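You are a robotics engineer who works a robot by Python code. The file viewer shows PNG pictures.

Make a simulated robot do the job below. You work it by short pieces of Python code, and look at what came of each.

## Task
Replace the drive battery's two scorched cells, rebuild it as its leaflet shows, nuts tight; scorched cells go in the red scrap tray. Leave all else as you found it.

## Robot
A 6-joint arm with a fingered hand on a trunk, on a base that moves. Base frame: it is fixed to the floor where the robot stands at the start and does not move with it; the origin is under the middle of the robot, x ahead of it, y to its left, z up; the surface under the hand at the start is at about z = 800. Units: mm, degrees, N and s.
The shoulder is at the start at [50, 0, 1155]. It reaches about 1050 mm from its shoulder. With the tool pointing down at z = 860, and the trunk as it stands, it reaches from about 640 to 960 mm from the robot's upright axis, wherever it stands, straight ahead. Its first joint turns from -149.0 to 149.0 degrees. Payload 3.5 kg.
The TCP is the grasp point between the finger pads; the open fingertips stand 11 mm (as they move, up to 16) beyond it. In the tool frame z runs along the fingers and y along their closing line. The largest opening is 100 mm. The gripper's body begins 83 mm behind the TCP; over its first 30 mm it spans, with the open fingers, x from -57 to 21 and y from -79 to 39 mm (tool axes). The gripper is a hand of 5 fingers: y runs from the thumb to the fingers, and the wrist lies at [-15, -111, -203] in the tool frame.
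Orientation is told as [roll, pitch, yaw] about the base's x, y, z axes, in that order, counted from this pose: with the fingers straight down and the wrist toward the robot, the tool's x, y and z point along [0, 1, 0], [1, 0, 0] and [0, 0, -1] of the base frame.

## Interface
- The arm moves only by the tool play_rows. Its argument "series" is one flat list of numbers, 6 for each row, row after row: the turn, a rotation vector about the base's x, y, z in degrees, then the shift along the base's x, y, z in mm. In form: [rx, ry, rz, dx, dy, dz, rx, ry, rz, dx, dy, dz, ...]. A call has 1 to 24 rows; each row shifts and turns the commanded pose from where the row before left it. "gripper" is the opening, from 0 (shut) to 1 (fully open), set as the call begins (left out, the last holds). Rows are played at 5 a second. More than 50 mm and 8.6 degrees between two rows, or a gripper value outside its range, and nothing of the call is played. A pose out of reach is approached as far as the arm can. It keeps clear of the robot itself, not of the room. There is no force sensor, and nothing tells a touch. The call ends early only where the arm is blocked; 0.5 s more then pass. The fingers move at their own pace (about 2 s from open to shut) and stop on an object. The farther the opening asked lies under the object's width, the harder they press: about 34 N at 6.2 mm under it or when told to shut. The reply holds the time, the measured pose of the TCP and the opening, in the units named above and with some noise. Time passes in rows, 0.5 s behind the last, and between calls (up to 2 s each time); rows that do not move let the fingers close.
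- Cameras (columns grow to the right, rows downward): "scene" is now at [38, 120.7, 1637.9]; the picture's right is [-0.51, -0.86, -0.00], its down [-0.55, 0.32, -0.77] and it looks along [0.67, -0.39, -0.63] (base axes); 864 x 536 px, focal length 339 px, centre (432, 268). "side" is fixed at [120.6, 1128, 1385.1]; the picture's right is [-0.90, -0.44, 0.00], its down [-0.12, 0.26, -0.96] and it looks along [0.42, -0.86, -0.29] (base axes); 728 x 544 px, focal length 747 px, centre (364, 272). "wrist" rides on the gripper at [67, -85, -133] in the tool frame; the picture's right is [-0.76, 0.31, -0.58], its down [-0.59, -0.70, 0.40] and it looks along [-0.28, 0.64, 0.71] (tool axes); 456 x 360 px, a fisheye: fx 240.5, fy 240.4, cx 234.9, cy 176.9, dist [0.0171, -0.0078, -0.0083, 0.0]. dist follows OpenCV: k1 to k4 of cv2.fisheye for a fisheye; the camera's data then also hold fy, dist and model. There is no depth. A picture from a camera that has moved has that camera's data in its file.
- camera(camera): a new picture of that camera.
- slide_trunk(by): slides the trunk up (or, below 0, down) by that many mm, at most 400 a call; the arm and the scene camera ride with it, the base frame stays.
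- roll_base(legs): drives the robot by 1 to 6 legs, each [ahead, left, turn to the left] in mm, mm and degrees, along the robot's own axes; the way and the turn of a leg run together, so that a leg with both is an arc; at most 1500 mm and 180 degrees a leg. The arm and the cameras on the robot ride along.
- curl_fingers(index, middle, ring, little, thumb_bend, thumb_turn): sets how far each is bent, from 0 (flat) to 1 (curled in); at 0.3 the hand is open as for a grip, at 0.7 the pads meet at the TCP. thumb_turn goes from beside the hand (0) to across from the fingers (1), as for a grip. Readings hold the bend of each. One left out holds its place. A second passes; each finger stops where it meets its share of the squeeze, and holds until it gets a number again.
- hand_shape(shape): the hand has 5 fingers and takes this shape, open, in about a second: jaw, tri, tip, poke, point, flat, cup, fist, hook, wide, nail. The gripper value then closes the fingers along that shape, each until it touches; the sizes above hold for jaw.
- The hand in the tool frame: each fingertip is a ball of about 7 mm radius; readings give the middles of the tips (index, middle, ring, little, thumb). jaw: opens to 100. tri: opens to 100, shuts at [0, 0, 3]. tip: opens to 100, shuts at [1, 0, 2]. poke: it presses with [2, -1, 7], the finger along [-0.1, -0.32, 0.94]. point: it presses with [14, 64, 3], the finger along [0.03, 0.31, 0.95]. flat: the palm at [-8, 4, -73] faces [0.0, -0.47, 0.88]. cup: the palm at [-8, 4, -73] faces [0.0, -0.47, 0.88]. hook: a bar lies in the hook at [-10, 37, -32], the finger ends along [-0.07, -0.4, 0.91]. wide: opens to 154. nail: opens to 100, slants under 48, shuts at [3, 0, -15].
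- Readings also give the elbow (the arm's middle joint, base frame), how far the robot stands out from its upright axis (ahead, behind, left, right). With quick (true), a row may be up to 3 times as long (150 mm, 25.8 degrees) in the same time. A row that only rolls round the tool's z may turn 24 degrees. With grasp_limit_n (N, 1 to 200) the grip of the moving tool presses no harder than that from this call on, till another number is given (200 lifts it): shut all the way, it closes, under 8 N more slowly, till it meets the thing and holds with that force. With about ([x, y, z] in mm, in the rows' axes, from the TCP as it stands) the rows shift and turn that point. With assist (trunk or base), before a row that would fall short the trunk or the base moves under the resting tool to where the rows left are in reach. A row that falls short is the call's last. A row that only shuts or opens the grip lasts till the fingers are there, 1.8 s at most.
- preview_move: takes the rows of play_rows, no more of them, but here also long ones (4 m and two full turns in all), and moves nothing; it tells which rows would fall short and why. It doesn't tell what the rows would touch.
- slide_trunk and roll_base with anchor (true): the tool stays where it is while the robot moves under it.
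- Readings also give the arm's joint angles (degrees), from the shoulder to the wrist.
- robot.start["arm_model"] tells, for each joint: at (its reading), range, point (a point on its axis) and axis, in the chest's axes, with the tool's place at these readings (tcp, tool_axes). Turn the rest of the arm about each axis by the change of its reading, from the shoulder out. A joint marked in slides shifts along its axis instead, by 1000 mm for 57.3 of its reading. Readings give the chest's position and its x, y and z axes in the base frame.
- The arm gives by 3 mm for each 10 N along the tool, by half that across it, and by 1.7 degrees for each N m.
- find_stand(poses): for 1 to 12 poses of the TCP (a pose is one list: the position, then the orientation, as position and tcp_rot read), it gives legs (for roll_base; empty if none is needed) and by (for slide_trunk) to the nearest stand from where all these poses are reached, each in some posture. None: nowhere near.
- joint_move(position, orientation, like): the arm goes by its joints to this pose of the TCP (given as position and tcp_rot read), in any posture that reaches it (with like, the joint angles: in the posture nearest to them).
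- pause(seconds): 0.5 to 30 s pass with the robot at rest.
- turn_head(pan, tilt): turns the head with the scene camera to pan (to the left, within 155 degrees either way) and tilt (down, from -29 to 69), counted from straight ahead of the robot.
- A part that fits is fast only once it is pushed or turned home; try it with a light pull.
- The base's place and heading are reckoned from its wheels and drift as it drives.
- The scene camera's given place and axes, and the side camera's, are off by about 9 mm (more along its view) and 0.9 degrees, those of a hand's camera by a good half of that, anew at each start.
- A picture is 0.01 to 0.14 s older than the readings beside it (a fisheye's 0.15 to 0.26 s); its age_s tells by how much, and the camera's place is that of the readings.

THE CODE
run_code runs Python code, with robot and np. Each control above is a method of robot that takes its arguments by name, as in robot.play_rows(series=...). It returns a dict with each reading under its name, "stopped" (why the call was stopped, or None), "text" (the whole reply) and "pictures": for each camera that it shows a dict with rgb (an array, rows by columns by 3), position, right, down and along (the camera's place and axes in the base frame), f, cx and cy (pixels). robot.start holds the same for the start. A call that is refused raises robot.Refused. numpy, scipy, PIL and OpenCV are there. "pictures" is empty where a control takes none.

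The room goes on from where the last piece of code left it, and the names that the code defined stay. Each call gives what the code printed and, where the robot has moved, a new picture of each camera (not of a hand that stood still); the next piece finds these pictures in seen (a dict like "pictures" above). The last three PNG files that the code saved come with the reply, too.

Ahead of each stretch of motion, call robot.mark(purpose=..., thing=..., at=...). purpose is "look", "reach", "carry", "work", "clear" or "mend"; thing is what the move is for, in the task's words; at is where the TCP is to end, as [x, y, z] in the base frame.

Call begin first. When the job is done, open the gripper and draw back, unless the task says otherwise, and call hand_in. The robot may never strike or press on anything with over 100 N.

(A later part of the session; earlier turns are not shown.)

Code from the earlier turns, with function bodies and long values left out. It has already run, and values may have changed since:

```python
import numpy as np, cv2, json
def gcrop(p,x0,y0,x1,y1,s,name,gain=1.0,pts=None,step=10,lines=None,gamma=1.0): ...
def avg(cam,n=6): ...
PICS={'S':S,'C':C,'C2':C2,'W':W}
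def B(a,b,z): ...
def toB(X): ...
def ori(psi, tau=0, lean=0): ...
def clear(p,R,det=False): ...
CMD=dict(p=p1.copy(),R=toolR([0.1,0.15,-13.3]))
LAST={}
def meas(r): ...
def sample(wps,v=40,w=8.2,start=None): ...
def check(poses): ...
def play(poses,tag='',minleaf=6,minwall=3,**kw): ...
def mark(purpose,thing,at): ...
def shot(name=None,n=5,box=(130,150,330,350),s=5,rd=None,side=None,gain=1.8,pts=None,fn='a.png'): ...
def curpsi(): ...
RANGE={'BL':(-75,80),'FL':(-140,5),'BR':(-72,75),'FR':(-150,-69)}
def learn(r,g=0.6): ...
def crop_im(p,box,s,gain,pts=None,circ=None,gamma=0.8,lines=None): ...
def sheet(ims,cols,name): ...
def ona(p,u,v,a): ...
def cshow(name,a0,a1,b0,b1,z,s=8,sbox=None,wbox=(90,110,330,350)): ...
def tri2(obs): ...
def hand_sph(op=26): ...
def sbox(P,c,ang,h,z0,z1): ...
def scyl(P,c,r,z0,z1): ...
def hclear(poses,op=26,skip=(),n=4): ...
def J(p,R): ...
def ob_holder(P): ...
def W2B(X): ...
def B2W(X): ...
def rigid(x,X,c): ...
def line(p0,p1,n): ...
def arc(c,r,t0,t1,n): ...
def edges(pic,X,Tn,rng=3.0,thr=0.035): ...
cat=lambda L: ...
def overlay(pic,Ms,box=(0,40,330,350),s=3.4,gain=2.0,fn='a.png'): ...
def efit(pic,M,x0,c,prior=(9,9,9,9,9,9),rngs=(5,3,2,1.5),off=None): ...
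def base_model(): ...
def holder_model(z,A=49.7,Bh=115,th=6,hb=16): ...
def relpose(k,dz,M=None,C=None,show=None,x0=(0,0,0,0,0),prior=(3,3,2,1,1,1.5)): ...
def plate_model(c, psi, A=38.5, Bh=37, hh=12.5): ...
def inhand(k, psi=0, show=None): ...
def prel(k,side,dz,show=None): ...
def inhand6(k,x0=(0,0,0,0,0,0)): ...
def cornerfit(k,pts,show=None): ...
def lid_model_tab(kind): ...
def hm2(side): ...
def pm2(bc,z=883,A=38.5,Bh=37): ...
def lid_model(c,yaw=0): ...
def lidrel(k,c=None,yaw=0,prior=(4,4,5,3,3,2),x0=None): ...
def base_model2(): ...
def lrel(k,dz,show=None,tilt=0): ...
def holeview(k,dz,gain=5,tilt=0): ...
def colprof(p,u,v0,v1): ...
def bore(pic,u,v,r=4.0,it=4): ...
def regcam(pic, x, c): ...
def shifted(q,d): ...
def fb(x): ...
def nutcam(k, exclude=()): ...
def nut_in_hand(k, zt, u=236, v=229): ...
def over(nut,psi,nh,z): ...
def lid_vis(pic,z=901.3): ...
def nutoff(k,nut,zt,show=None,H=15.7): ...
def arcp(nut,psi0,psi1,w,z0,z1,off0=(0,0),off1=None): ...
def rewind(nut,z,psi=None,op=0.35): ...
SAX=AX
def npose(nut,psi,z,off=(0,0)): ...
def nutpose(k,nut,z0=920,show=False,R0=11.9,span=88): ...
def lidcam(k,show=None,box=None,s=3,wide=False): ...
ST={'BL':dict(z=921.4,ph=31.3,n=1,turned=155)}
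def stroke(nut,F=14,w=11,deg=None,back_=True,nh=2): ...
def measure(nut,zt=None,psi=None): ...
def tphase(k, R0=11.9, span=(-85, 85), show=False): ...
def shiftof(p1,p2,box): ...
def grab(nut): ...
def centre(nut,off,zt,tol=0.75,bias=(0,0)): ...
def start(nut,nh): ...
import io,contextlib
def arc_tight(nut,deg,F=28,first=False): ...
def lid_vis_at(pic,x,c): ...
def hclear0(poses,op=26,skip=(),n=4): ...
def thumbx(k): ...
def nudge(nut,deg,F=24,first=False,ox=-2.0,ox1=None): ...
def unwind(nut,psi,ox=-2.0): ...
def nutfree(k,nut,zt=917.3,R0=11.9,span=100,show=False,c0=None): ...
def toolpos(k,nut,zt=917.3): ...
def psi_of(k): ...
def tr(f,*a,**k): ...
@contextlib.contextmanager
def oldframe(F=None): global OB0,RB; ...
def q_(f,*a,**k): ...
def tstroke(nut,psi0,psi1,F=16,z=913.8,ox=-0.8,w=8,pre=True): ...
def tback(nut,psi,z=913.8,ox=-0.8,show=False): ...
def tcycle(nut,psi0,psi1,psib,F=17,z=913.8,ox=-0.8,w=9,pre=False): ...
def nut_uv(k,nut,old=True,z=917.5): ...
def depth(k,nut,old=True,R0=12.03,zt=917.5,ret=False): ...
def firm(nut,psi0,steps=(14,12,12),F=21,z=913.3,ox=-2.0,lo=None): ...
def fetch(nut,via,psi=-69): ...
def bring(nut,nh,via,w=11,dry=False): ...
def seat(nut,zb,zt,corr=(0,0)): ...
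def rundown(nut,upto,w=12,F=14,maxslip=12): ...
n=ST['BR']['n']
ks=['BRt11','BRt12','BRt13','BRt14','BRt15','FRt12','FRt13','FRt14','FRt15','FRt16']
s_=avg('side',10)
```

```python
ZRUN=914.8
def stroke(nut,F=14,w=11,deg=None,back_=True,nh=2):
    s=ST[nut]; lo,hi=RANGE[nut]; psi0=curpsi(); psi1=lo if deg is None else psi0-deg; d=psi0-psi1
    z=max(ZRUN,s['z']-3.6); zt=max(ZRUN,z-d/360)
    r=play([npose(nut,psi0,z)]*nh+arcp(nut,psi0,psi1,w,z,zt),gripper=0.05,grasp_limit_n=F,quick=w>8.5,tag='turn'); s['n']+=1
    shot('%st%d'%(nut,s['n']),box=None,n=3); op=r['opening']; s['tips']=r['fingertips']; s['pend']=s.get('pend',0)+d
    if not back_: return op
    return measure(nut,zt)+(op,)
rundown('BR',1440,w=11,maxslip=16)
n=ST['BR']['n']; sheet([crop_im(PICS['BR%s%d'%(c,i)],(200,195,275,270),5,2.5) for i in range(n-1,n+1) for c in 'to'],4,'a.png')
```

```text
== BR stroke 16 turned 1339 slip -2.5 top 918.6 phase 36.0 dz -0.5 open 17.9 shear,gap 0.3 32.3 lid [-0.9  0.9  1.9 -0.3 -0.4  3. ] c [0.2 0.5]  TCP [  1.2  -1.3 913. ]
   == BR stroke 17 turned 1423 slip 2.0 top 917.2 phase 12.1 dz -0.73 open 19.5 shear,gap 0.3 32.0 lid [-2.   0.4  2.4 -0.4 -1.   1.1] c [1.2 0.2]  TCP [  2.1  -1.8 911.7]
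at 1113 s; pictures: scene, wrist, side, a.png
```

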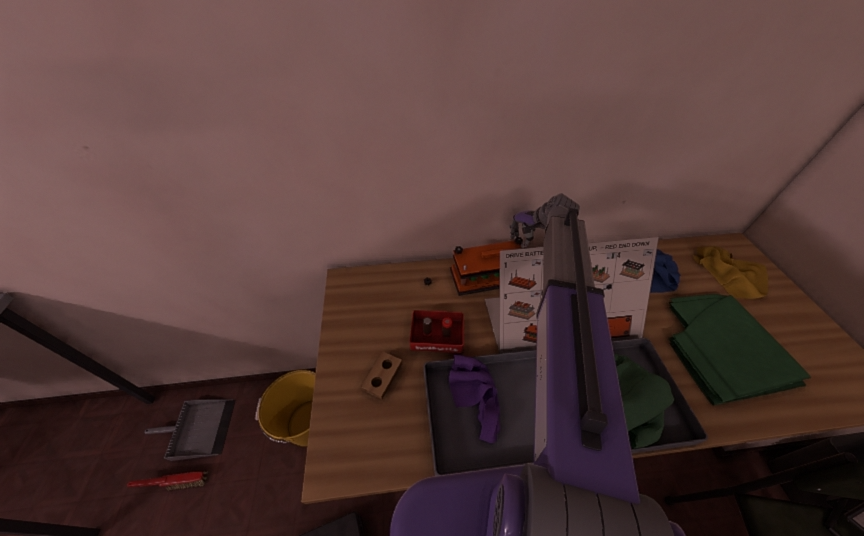

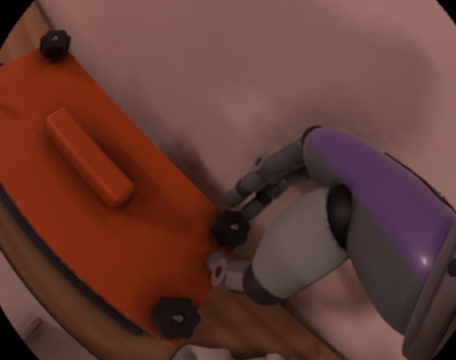

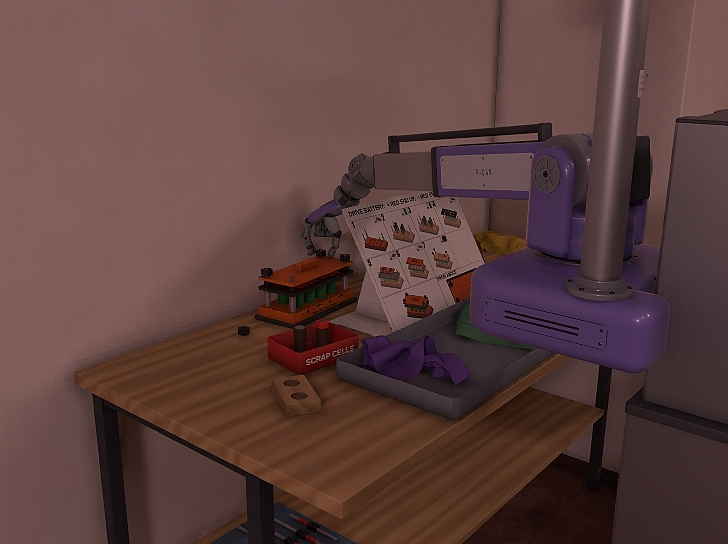

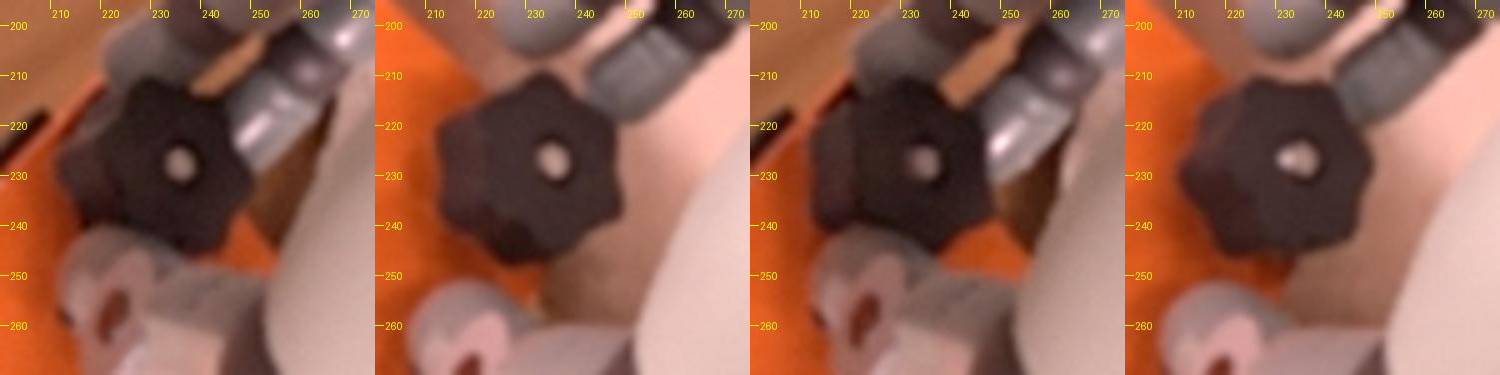

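```python
ZRUN=915.2
def short(nut,deg=52,F=14,w=9):
    s=ST[nut]; ph0=s['ph']; t0=s['turned']; buf=io.StringIO()
    with contextlib.redirect_stdout(buf): slip,op=stroke(nut,F=F,w=w,deg=deg)
    adv=(ph0-s['ph']+4)%60-4; s['turned']=t0+adv; k='%st%d'%(nut,s['n']); d,_=q_(depth,'%so%d'%(nut,s['n']),nut,False); f=PICS[k]['rd']['fingertips']
    L=buf.getvalue().splitlines(); print(L[0]); print(L[-2])
    print('==',nut,s['n'],'hand',deg,'advance',round(adv,1),'turned',round(s['turned']),'phase',round(s['ph'],1),'dz',np.round(d,2),'shear,gap',np.round(thumbx(k),1),f[0],f[1],f[4]); return adv
def last2(nut,m=2):
    n=ST[nut]['n']; sheet([crop_im(PICS['%s%s%d'%(nut,c,i)],(200,195,275,270),5,2.5) for i in range(n-m+1,n+1) for c in 'to'],4,'a.png')
for i in range(3):
    adv=short('BR')
    if adv<40: break
last2('BR',i+1)
```

```text
turn t 1115.7 B [  37.3 -100.1  915.8] err [1.3 0.3 0.6] rot [-0.3 -0.2  0.1] open 17.7 chest 1214.8 
BRo18 lid [ 0.3  1.7  1.6 -0.5 -0.4  4.3] c [-0.  -0.1] top z 918.67 phase 25.4 amp 0.99 n 72 res 0.11 TCP [  1.   -1.9 914. ]
== BR 18 hand 52 advance 46.6 turned 1469 phase 25.4 dz -0.66 shear,gap [-1.2 31.8] [9.4, 14.6, 3.7] [-8.6, 14.2, 2.4] [-0.8, -17.4, 1.6]
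turn t 1123.5 B [ 36.1 -99.8 914.5] err [ 0.1  0.6 -0.7] rot [-0.1 -0.   0.3] open 19.4 chest 1214.5 
BRo19 lid [ 0.2  0.3  0.7 -0.2 -0.2  1.4] c [-0.1 -0.6] top z 918.54 phase 37.4 amp 0.95 n 72 res 0.08 TCP [ -0.9  -1.1 914.7]
== BR 19 hand 52 advance 48.0 turned 1517 phase 37.4 dz -0.82 shear,gap [-1.8 33.3] [9.3, 17.0, 4.1] [-8.8, 16.0, 4.2] [-1.5, -16.8, 1.8]
turn t 1129.2 B [ 35.2 -99.  915.3] err [-0.8  1.4  0.1] rot [-0.2 -0.5  0.7] open 19.8 chest 1214.9 
BRo20 lid [-0.3  0.9  0.3 -0.4 -0.3  0.8] c [-0.2 -0.6] top z 918.66 phase 8.4 amp 1.06 n 72 res 0.1 TCP [ -0.7  -0.5 915.4]
== BR 20 hand 52 advance 29.1 turned 1546 phase 8.4 dz -0.93 shear,gap [-1.8 31.4] [8.7, 14.4, 3.3] [-9.3, 15.3, 3.3] [-2.1, -16.5, 1.6]
at 1132 s; pictures: scene, wrist, side, a.png
```

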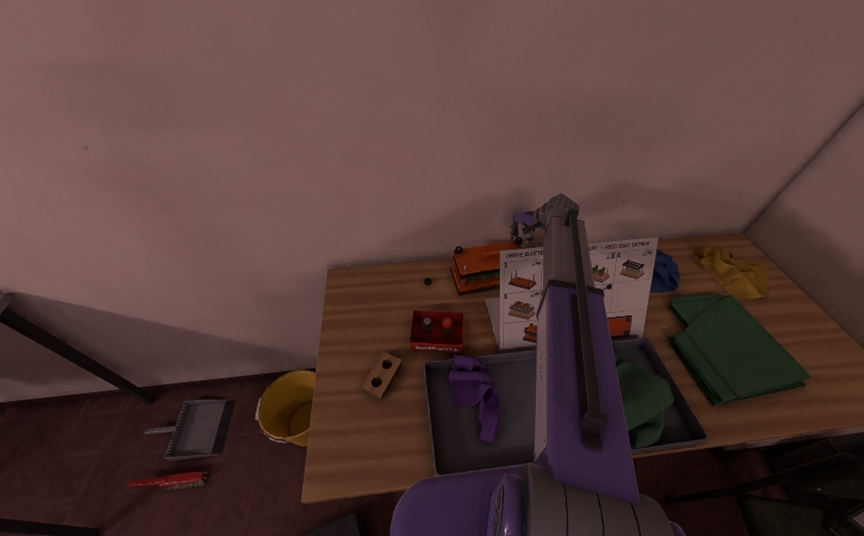

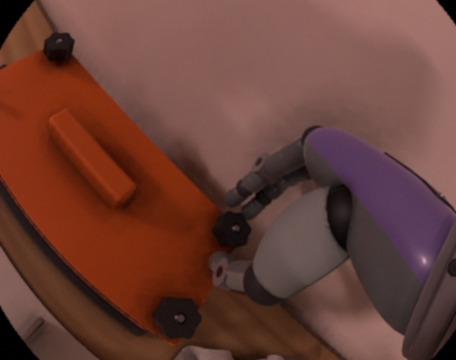

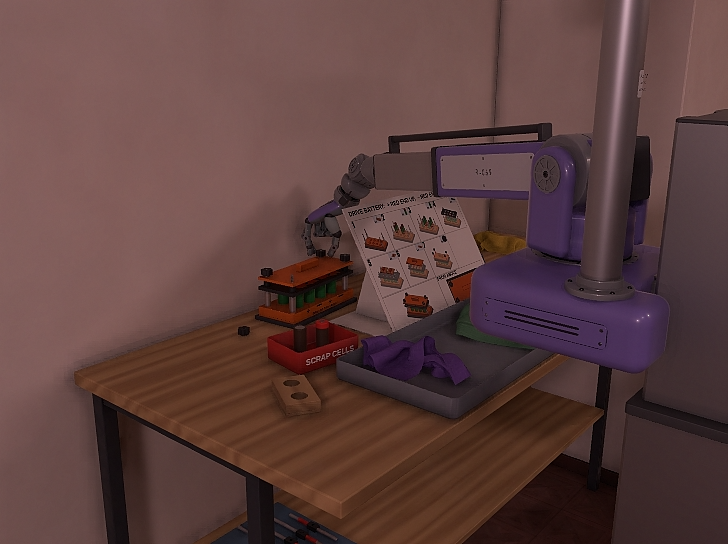

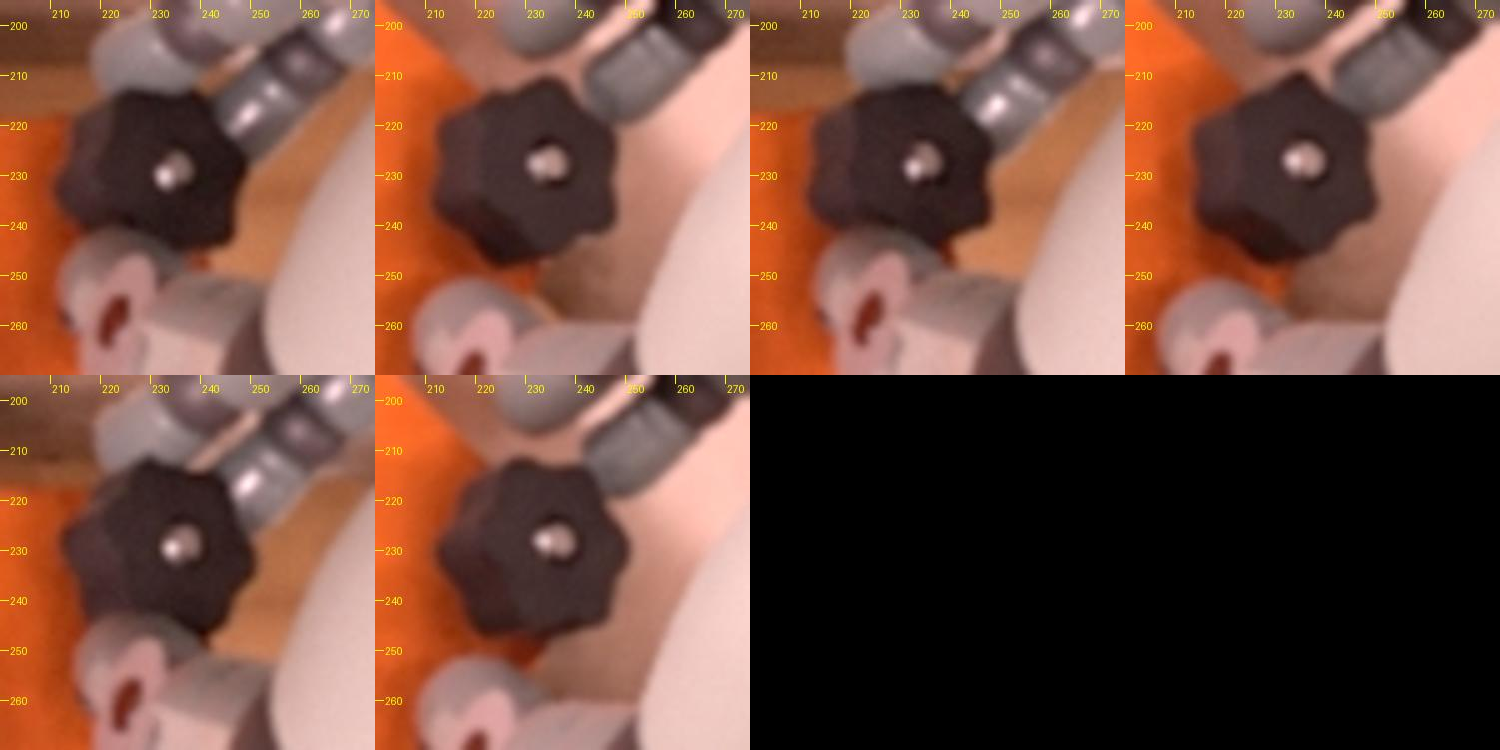

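```python
adv=short('BR',deg=46,F=19,w=8)
last2('BR',2)
```

```text
turn t 1135.0 B [ 37.9 -98.2 916. ] err [1.9 2.2 0.8] rot [-0.6 -0.3  0.7] open 15.3 chest 1214.2 
BRo21 lid [-0.8  1.2  3.5 -0.7 -1.1  0.3] c [0.4 0.1] top z 918.04 phase 52.2 amp 1.02 n 72 res 0.14 TCP [  2.7  -1.9 911. ]
== BR 21 hand 46 advance 16.1 turned 1562 phase 52.2 dz -0.96 shear,gap [-5.  31.7] [10.0, 13.0, 2.8] [-8.5, 14.8, 3.7] [-4.2, -17.8, 2.6]
at 1138 s; pictures: scene, wrist, side, a.png
```

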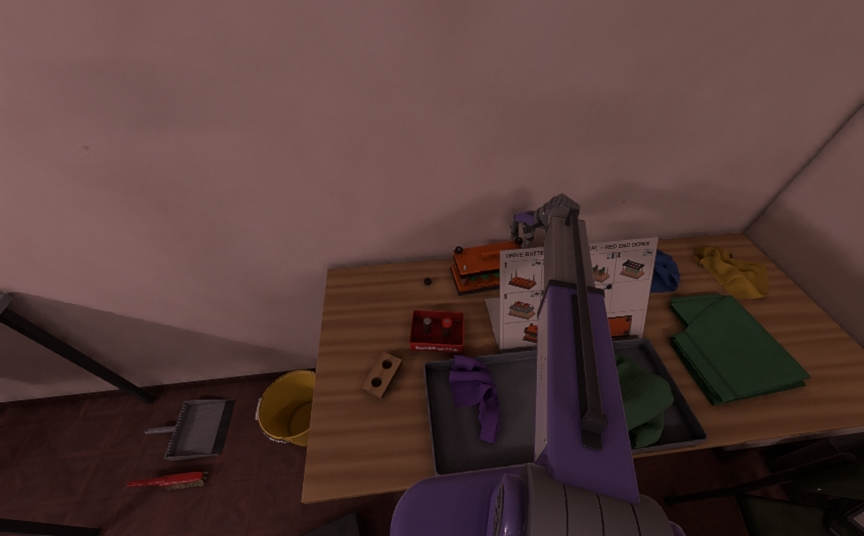

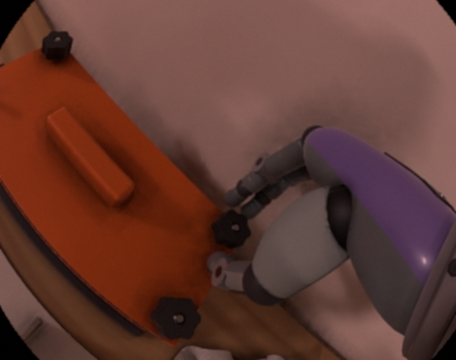

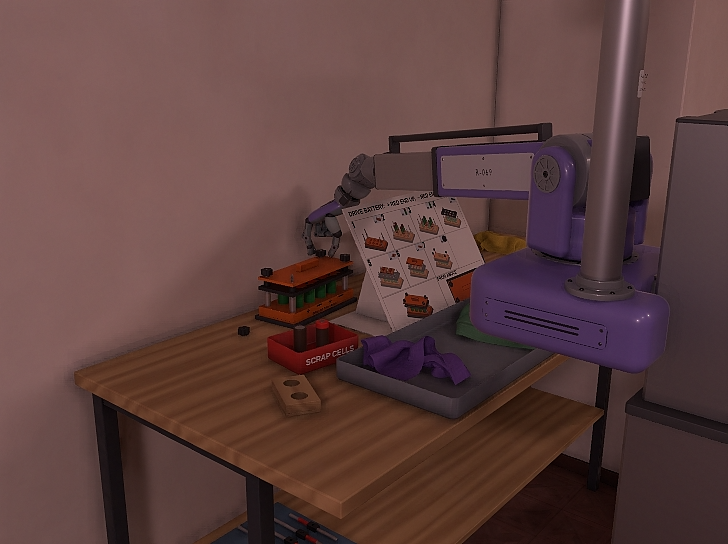

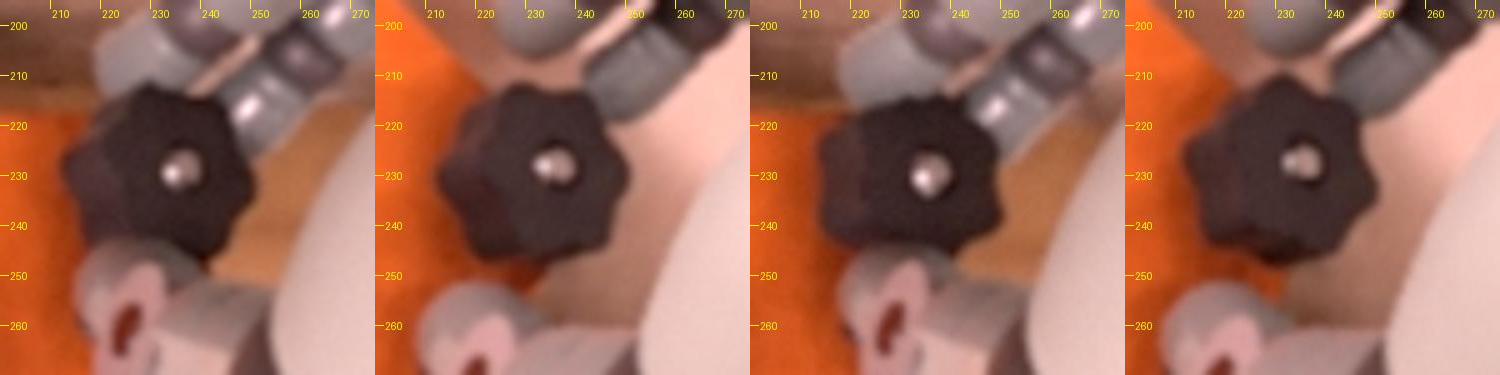

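```python
adv=short('BR',deg=28,F=23,w=7)
last2('BR',2)
PICS['SDz5']=avg('side',6)
for bx in [(252,298,285,325),(280,300,300,330),(335,275,358,310)]:
    print(shiftof(PICS['SDz3'],PICS['SDz5'],bx))
```

```text
turn t 1140.3 B [  35.1 -101.4  914.3] err [-0.9 -1.  -0.9] rot [-0.5 -0.4  0.4] open 16.6 chest 1215.3 
BRo22 lid [-0.   0.5 -1.6 -0.2  0.1 -0.3] c [-0.1 -0.8] top z 918.28 phase 50.9 amp 1.03 n 72 res 0.09 TCP [ -1.1  -0.4 916.4]
== BR 22 hand 28 advance 1.3 turned 1564 phase 50.9 dz -0.76 shear,gap [-4.7 30.2] [10.2, 15.7, 2.9] [-8.4, 14.5, 2.8] [-3.8, -15.1, 0.2]
(array([ 0.01, -0.01], dtype=float32), 0.989)
(array([ 0.02, -0.01], dtype=float32), 0.991)
(array([0.04, 0.01], dtype=float32), 0.991)
at 1143 s; pictures: scene, wrist, side, a.png
```

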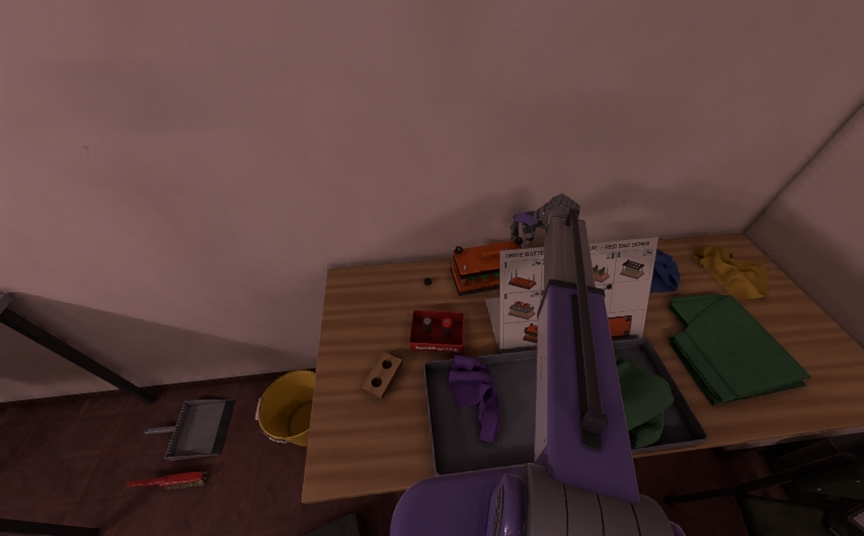

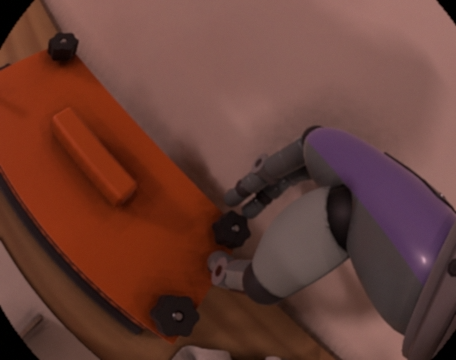

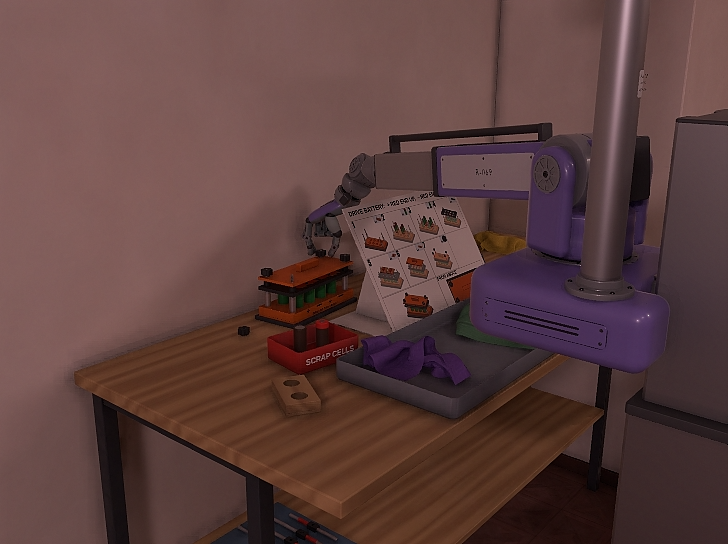

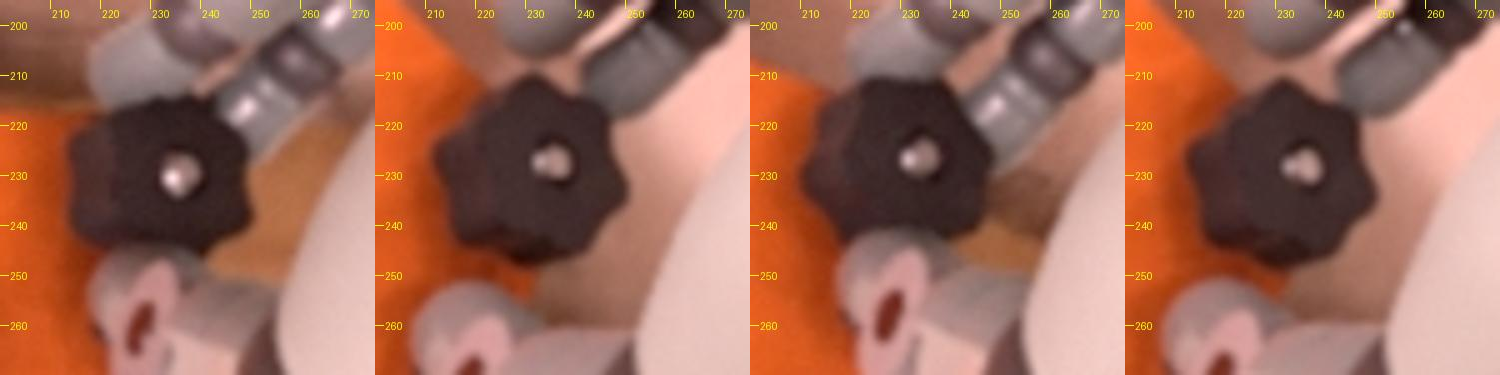

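```python
SAX['FR']=(-35.9,-99.9); RANGE['FR']=(-128,-62); ST['FR'].update(ph=2.7,turned=1533,z=917.4); ST['FR'].pop('pend',None)
mark('clear','back right nut',B(36,-100.4,934))
p=toB(CMD['p'])
ps1=sample([(B(p[0],p[1],926),ori(10),9),(B(p[0]-3,p[1],935),ori(3),12)],w=11)
ps2=sample([(B(0,-100,939),ori(-38)),(B(-34,-100,935),ori(-61)),(B(*SAX['FR'],926),ori(-62),10),(B(*SAX['FR'],915.3),ori(-62),6)],w=11,start=ps1[-1])
ps=sample([(B(p[0],p[1],926),ori(10),9),(B(p[0]-3,p[1],935),ori(3),12),(B(0,-100,939),ori(-38)),(B(-34,-100,935),ori(-61)),(B(*SAX['FR'],926),ori(-62),10),(B(*SAX['FR'],915.3),ori(-62),6)],w=11)
print(check(ps)); print([tuple(toB(x[0]).round(0)) for x in ps])
mark('reach','front right nut',B(*SAX['FR'],915.3))
r=play(ps+[ps[-1]],quick=True); learn(r,0.5)
k='FRo16b'; shot(k,box=None,n=6); ph,im=nutfree(k,'FR',show=True); print(q_(nutpose,k,'FR',917.3)[1]); im.save('a.png')
```

```text
{'n': 12, 'leaf': 15, 'wall': 10, 'table': 137, 'ext': (8.1, 12.4), 'q4': 30, 'q5': (-58, -46), 'q6': 56}
[(np.float64(35.0), np.float64(-100.0), np.float64(919.0)), (np.float64(35.0), np.float64(-100.0), np.float64(928.0)), (np.float64(29.0), np.float64(-100.0), np.float64(935.0)), (np.float64(21.0), np.float64(-100.0), np.float64(936.0)), (np.float64(12.0), np.float64(-100.0), np.float64(937.0)), (np.float64(4.0), np.float64(-100.0), np.float64(938.0)), (np.float64(-8.0), np.float64(-100.0), np.float64(938.0)), (np.float64(-23.0), np.float64(-100.0), np.float64(936.0)), (np.float64(-35.0), np.float64(-100.0), np.float64(932.0)), (np.float64(-36.0), np.float64(-100.0), np.float64(924.0)), (np.float64(-36.0), np.float64(-100.0), np.float64(918.0)), (np.float64(-36.0), np.float64(-100.0), np.float64(915.0))]
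 t 1146.0 B [ -36.1 -100.3  915.2] err [-0.2 -0.4 -0.1] rot [-0.2 -0.1  0.4] open 35.6 chest 1215.4 
FRo16b lid [ 0.1  0.7 -1.9  0.4 -0.1 -0.1] res 0.12 c [ 0.3 -0.2] R 12.08 phase 1.7 amp 0.96 n 79 res 0.12
FRo16b lid [ 0.1  0.7 -1.9  0.4 -0.1 -0.1] c [ 0.3 -0. ] top z 917.73 phase 1.8 amp 1.01 n 72 res 0.11 TCP [ -0.2  -0.9 917.1]
at 1146 s; pictures: scene, wrist, side, a.png
```

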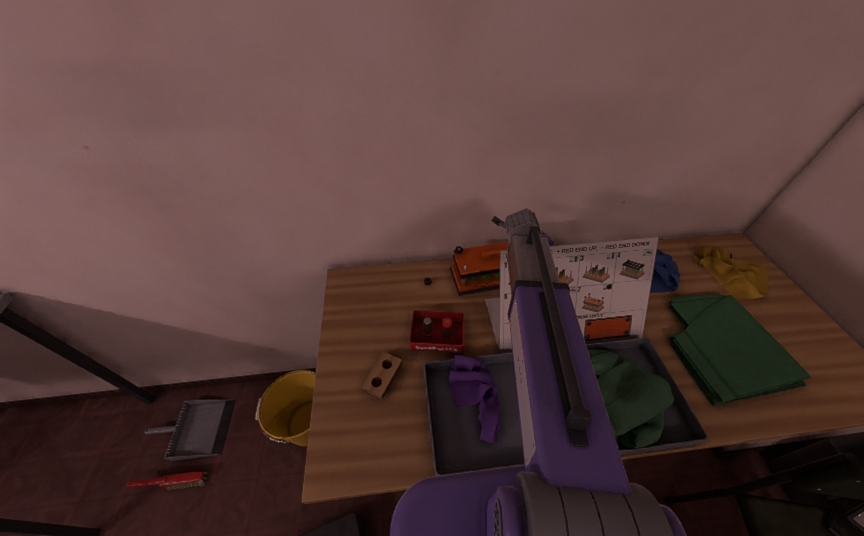

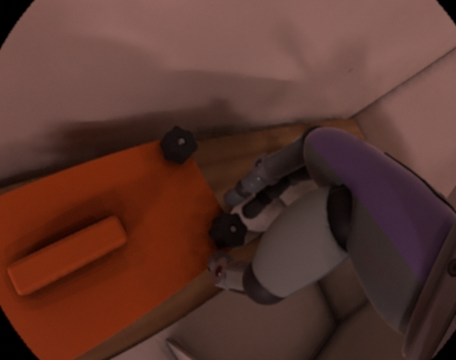

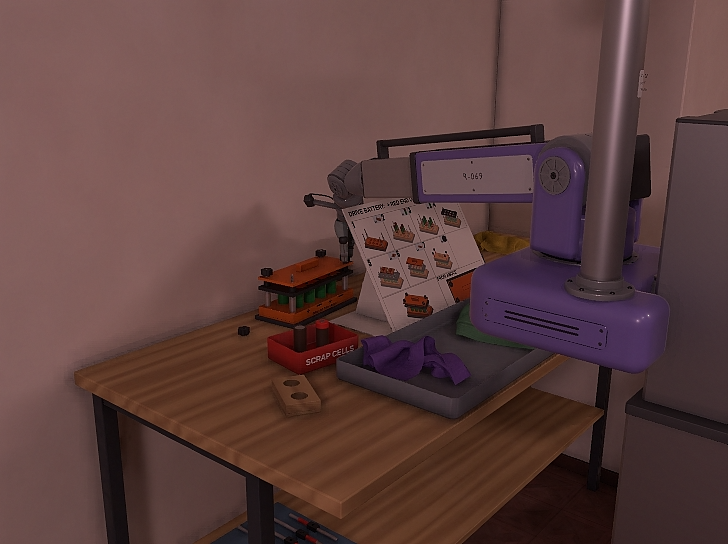

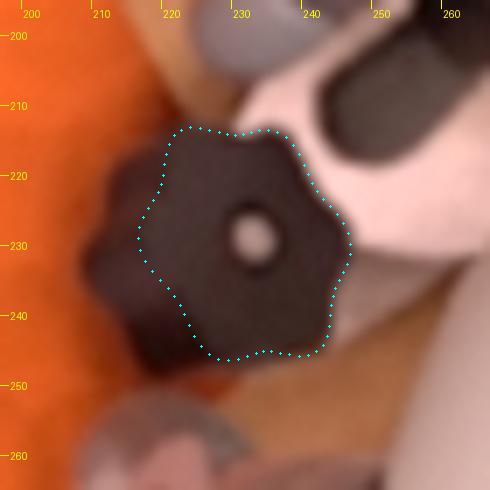

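```python
SAX['FR']=(-35.5,-99.6); ST['FR'].update(ph=1.8); ZRUN=915.0
mark('work','front right nut',B(*SAX['FR'],915))
def final(nut,deg,F,w=8):
    s=ST[nut]; ph0=s['ph']
    op=stroke(nut,F=F,w=w,deg=deg,back_=False,nh=3); s.pop('pend',None); k='%st%d'%(nut,s['n']); f=PICS[k]['rd']['fingertips']
    print('shear,gap',np.round(thumbx(k),1),f[0],f[1],f[4])
    p=CMD['p']; R=CMD['R']; e=meas(LAST)[0]-p; e[2]=0
    r=play([(p+0.6*e,R),(p+0.6*e,R),(p+0.3*e,R)],gripper=0.36,tag='open'); k2='%so%d'%(nut,s['n']); shot(k2,box=None,n=6)
    ph,im=nutfree(k2,nut,show=True); adv=(ph0-ph+4)%60-4; s['ph']=ph; s['turned']+=adv; print('==',nut,'advance',round(adv,1),'turned',round(s['turned']))
    sheet([crop_im(PICS[k],(200,195,270,265),7,2.5),im],2,'a.png'); return adv
adv=final('FR',46,19)
```

```text
turn t 1149.0 B [-34.1 -99.5 914.9] err [ 1.4  0.1 -0.1] rot [-0.6  0.3  0.5] open 15.3 chest 1214.0 
shear,gap [-3.8 30.6] [8.6, 12.8, 2.4] [-9.2, 14.5, 2.9] [-4.1, -17.0, 2.5]
open t 1150.8 B [-34.7 -99.1 914.7] err [ 0.4  0.5 -0.3] rot [-0.4  0.4  0.4] open 37.4 chest 1215.2 
FRo17 lid [-0.1  1.3 -1.  -0.   0.1 -0.1] res 0.11 c [ 0.7 -0.6] R 12.05 phase 39.7 amp 0.99 n 80 res 0.14
== FR advance 22.1 turned 1555
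at 1151 s; pictures: scene, wrist, side, a.png
```

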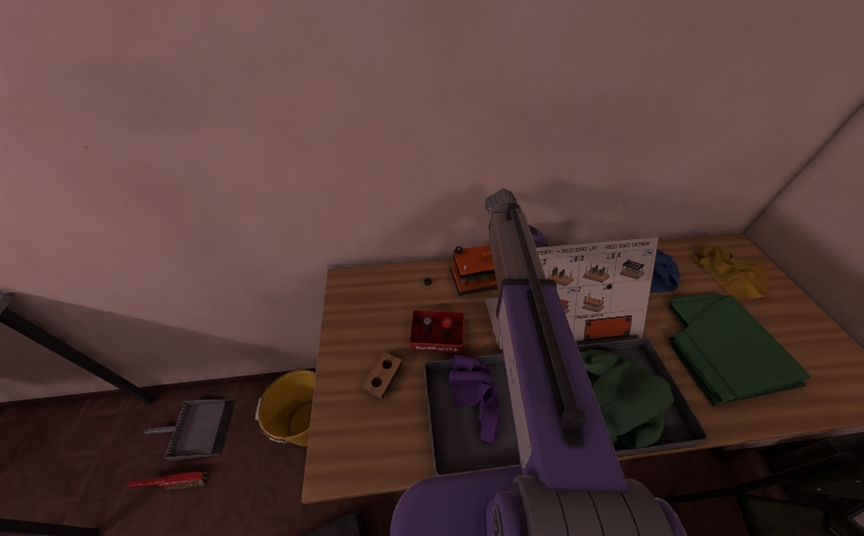

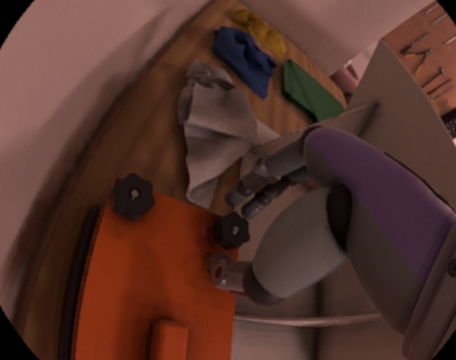

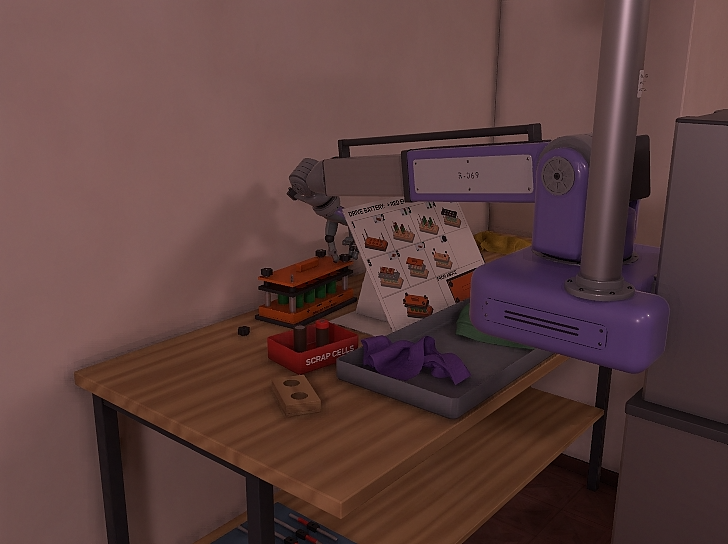

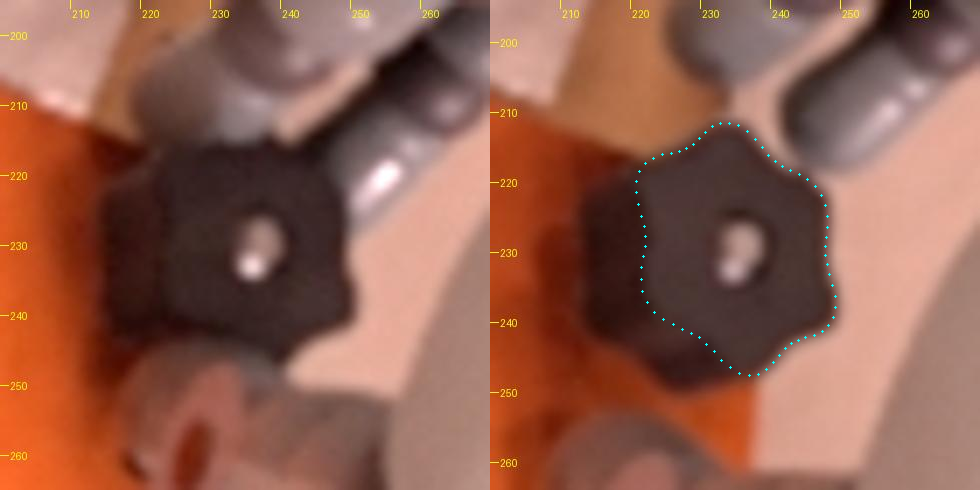

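```python
print([ (psi,clear(*npose('FR',psi,915))['wall']) for psi in (-120,-125,-128,-131)])
def again(nut,psi,z=None):
    z=ZRUN if z is None else z
    ps=arcp(nut,curpsi(),psi,12,CMD['p'][2],z); r=play(ps,gripper=0.35,quick=True,tag='back')
again('FR',-88)
adv=final('FR',40,20)
```

```text
[(-120, 19), (-125, 15), (-128, 13), (-131, 11)]
back t 1151.9 B [-34.9 -98.9 914.6] err [ 0.6  0.7 -0.4] rot [-0.2  0.2  0.2] open 36.0 chest 1215.2 
turn t 1154.8 B [-33.2 -98.8 914.9] err [ 2.3  0.8 -0.1] rot [-0.5  0.1  0.6] open 17.4 chest 1214.8 
shear,gap [-5.9 31.4] [8.8, 14.4, 2.9] [-8.5, 16.7, 4.4] [-5.7, -15.9, 2.6]
open t 1155.9 B [-34.5 -99.5 914.3] err [ 0.3 -0.2 -0.7] rot [-0.4  0.2  0.3] open 35.9 chest 1214.0 
FRo18 lid [-0.2  1.6 -1.2  0.1 -0.  -0.3] res 0.09 c [ 1.  -1.3] R 12.38 phase 26.7 amp 1.0 n 70 res 0.12
== FR advance 13.0 turned 1568
at 1156 s; pictures: scene, wrist, side, a.png
```

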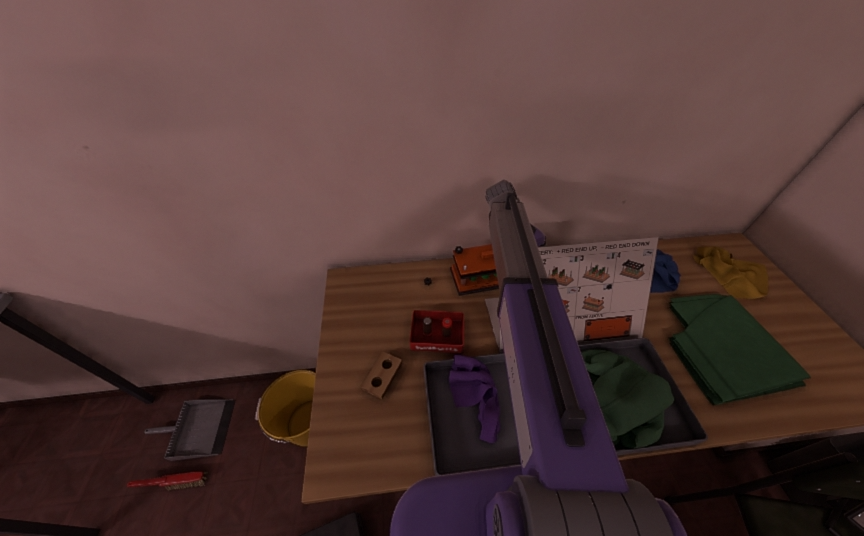

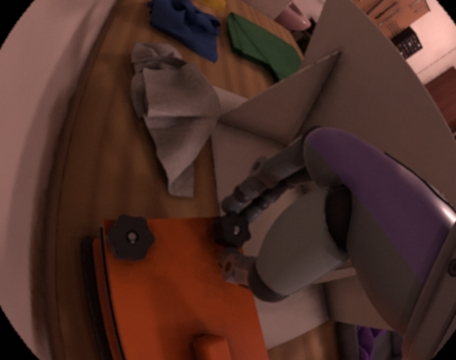

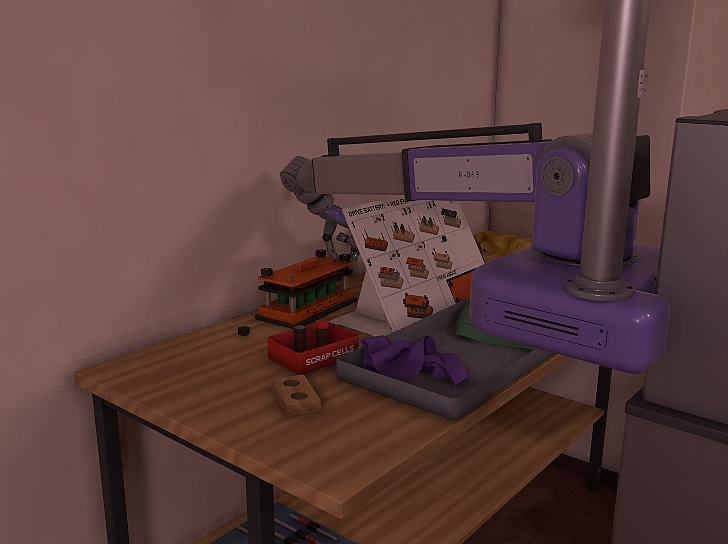

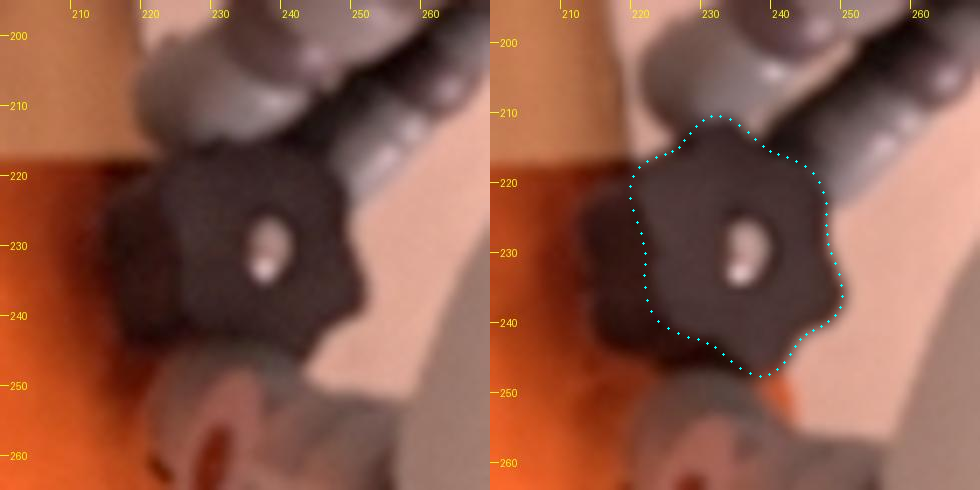

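```python
def final(nut,deg,F,w=8):
    s=ST[nut]; ph0=s['ph']
    op=stroke(nut,F=F,w=w,deg=deg,back_=False,nh=3); s.pop('pend',None); k='%st%d'%(nut,s['n']); f=PICS[k]['rd']['fingertips']
    print('shear,gap',np.round(thumbx(k),1),f[0],f[1],f[4])
    p=CMD['p']; R=CMD['R']; e=meas(LAST)[0]-p; e[2]=0
    r=play([(p+0.6*e,R),(p+0.6*e,R),(p+0.3*e,R),(p+0.3*e,R)],gripper=0.36,tag='open'); k2='%so%d'%(nut,s['n']); shot(k2,box=None,n=6)
    ph,im=nutfree(k2,nut,show=True); adv=(ph0-ph+6)%60-6; s['ph']=ph; s['turned']+=adv; print('==',nut,'advance',round(adv,1),'turned',round(s['turned']))
    sheet([crop_im(PICS[k],(200,195,270,265),7,2.5),im],2,'a.png'); return adv
again('FR',-98)
adv=final('FR',33,20)
```

```text
back t 1157.2 B [ -35.  -100.4  914.3] err [ 0.5 -0.8 -0.7] rot [-0.5  0.3  0.5] open 35.1 chest 1214.0 
turn t 1160.0 B [ -34.1 -101.2  915. ] err [ 1.4 -1.6  0. ] rot [-0.3  0.4  0.8] open 13.6 chest 1213.7 
shear,gap [-6.9 31.4] [8.6, 12.2, 2.9] [-9.0, 16.9, 3.8] [-7.1, -16.9, 2.9]
open t 1161.3 B [ -35.1 -100.   916. ] err [0.  0.1 1. ] rot [-0.   0.6  0.3] open 36.6 chest 1214.9 
FRo19 lid [-0.3  1.5  1.   0.2 -0.  -0.3] res 0.1 c [ 0.4 -1. ] R 12.14 phase 25.3 amp 1.07 n 74 res 0.12
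== FR advance 1.5 turned 1570
at 1161 s; pictures: scene, wrist, side, a.png
```

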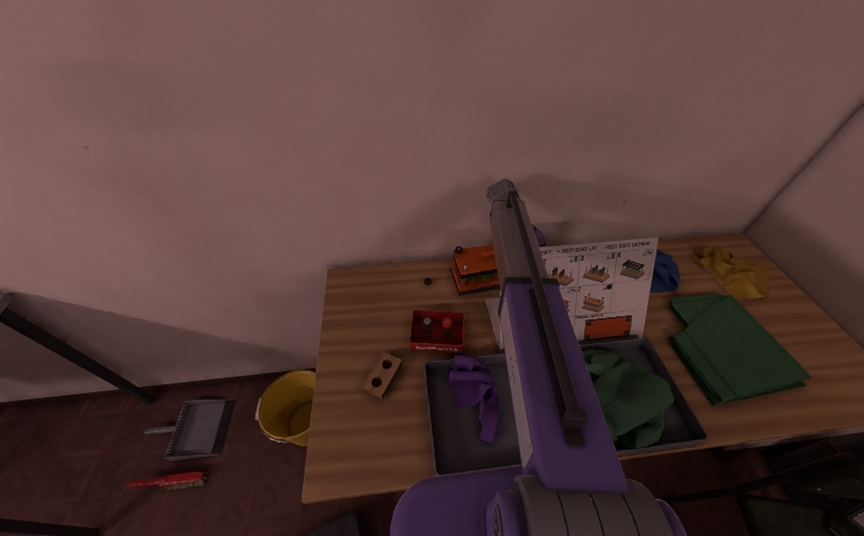

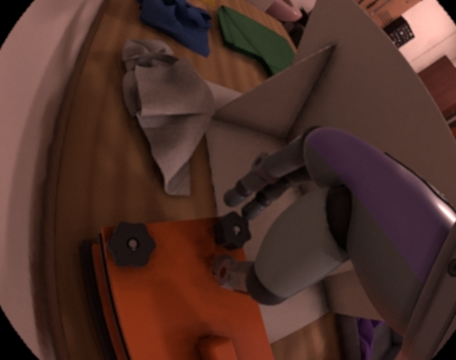

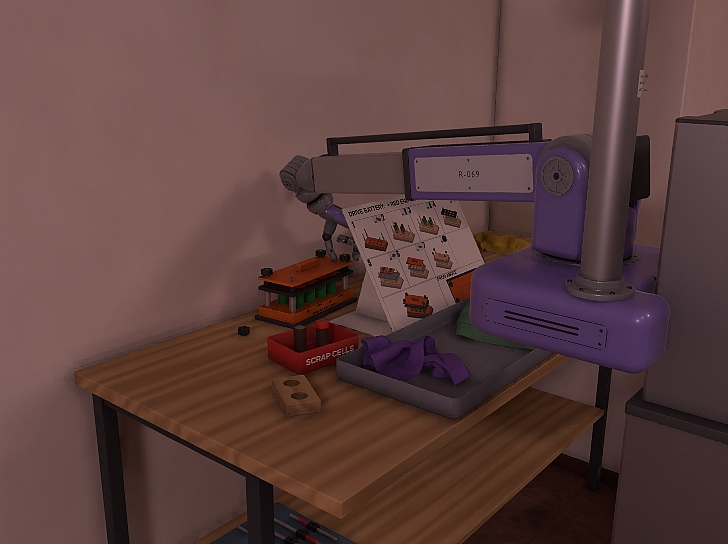

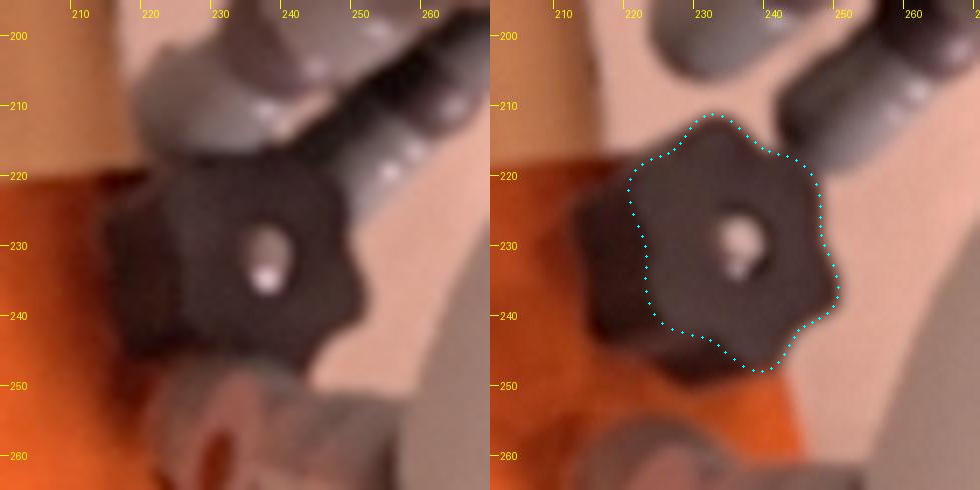

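```python
mark('reach','back right nut',B(*SAX['BR'],915.2))
SAX['BR']=(36.0,-100.2); p=toB(CMD['p']); ZRUN=915.2
ps=sample([(B(p[0],p[1],925),ori(-131),9),(B(p[0],p[1],935),ori(-122),12),(B(-25,-100,938),ori(-88)),(B(8,-100,939),ori(-52)),(B(34,-100,935),ori(-19)),(B(*SAX['BR'],926),ori(-17),10),(B(*SAX['BR'],915.2),ori(-17),6)],w=12)
print(check(ps)); print([tuple(int(v) for v in toB(x[0]).round(0)) for x in ps])
r=play(ps+[ps[-1]],quick=True); learn(r,0.5)
k='BRo22b'; shot(k,box=None,n=6); ph,im=nutfree(k,'BR',show=True); print(q_(nutpose,k,'BR',917.3)[1]); im.save('a.png')
```

```text
{'n': 15, 'leaf': 24, 'wall': 11, 'table': 137, 'ext': (9.8, 15.1), 'q4': 37, 'q5': (-100, -45), 'q6': 116}
[(-35, -100, 919), (-35, -100, 929), (-34, -100, 935), (-30, -100, 936), (-27, -100, 937), (-20, -100, 938), (-10, -100, 938), (1, -100, 939), (11, -100, 939), (19, -100, 937), (28, -100, 936), (35, -100, 932), (36, -100, 924), (36, -100, 918), (36, -100, 915)]
 t 1164.7 B [  35.5 -100.1  915.8] err [-0.5  0.1  0.6] rot [-0.4  0.   0.4] open 37.0 chest 1214.9 
BRo22b lid [-0.1  1.  -1.1  0.2 -0.2 -0.1] res 0.15 c [ 0.3 -1.3] R 12.18 phase 51.2 amp 0.88 n 80 res 0.14
BRo22b lid [-0.1  1.  -1.1  0.2 -0.2 -0.1] c [-0.3 -0.1] top z 919.12 phase 51.0 amp 0.93 n 72 res 0.13 TCP [ -0.4  -1.1 916.9]
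at 1165 s; pictures: scene, wrist, side, a.png
```

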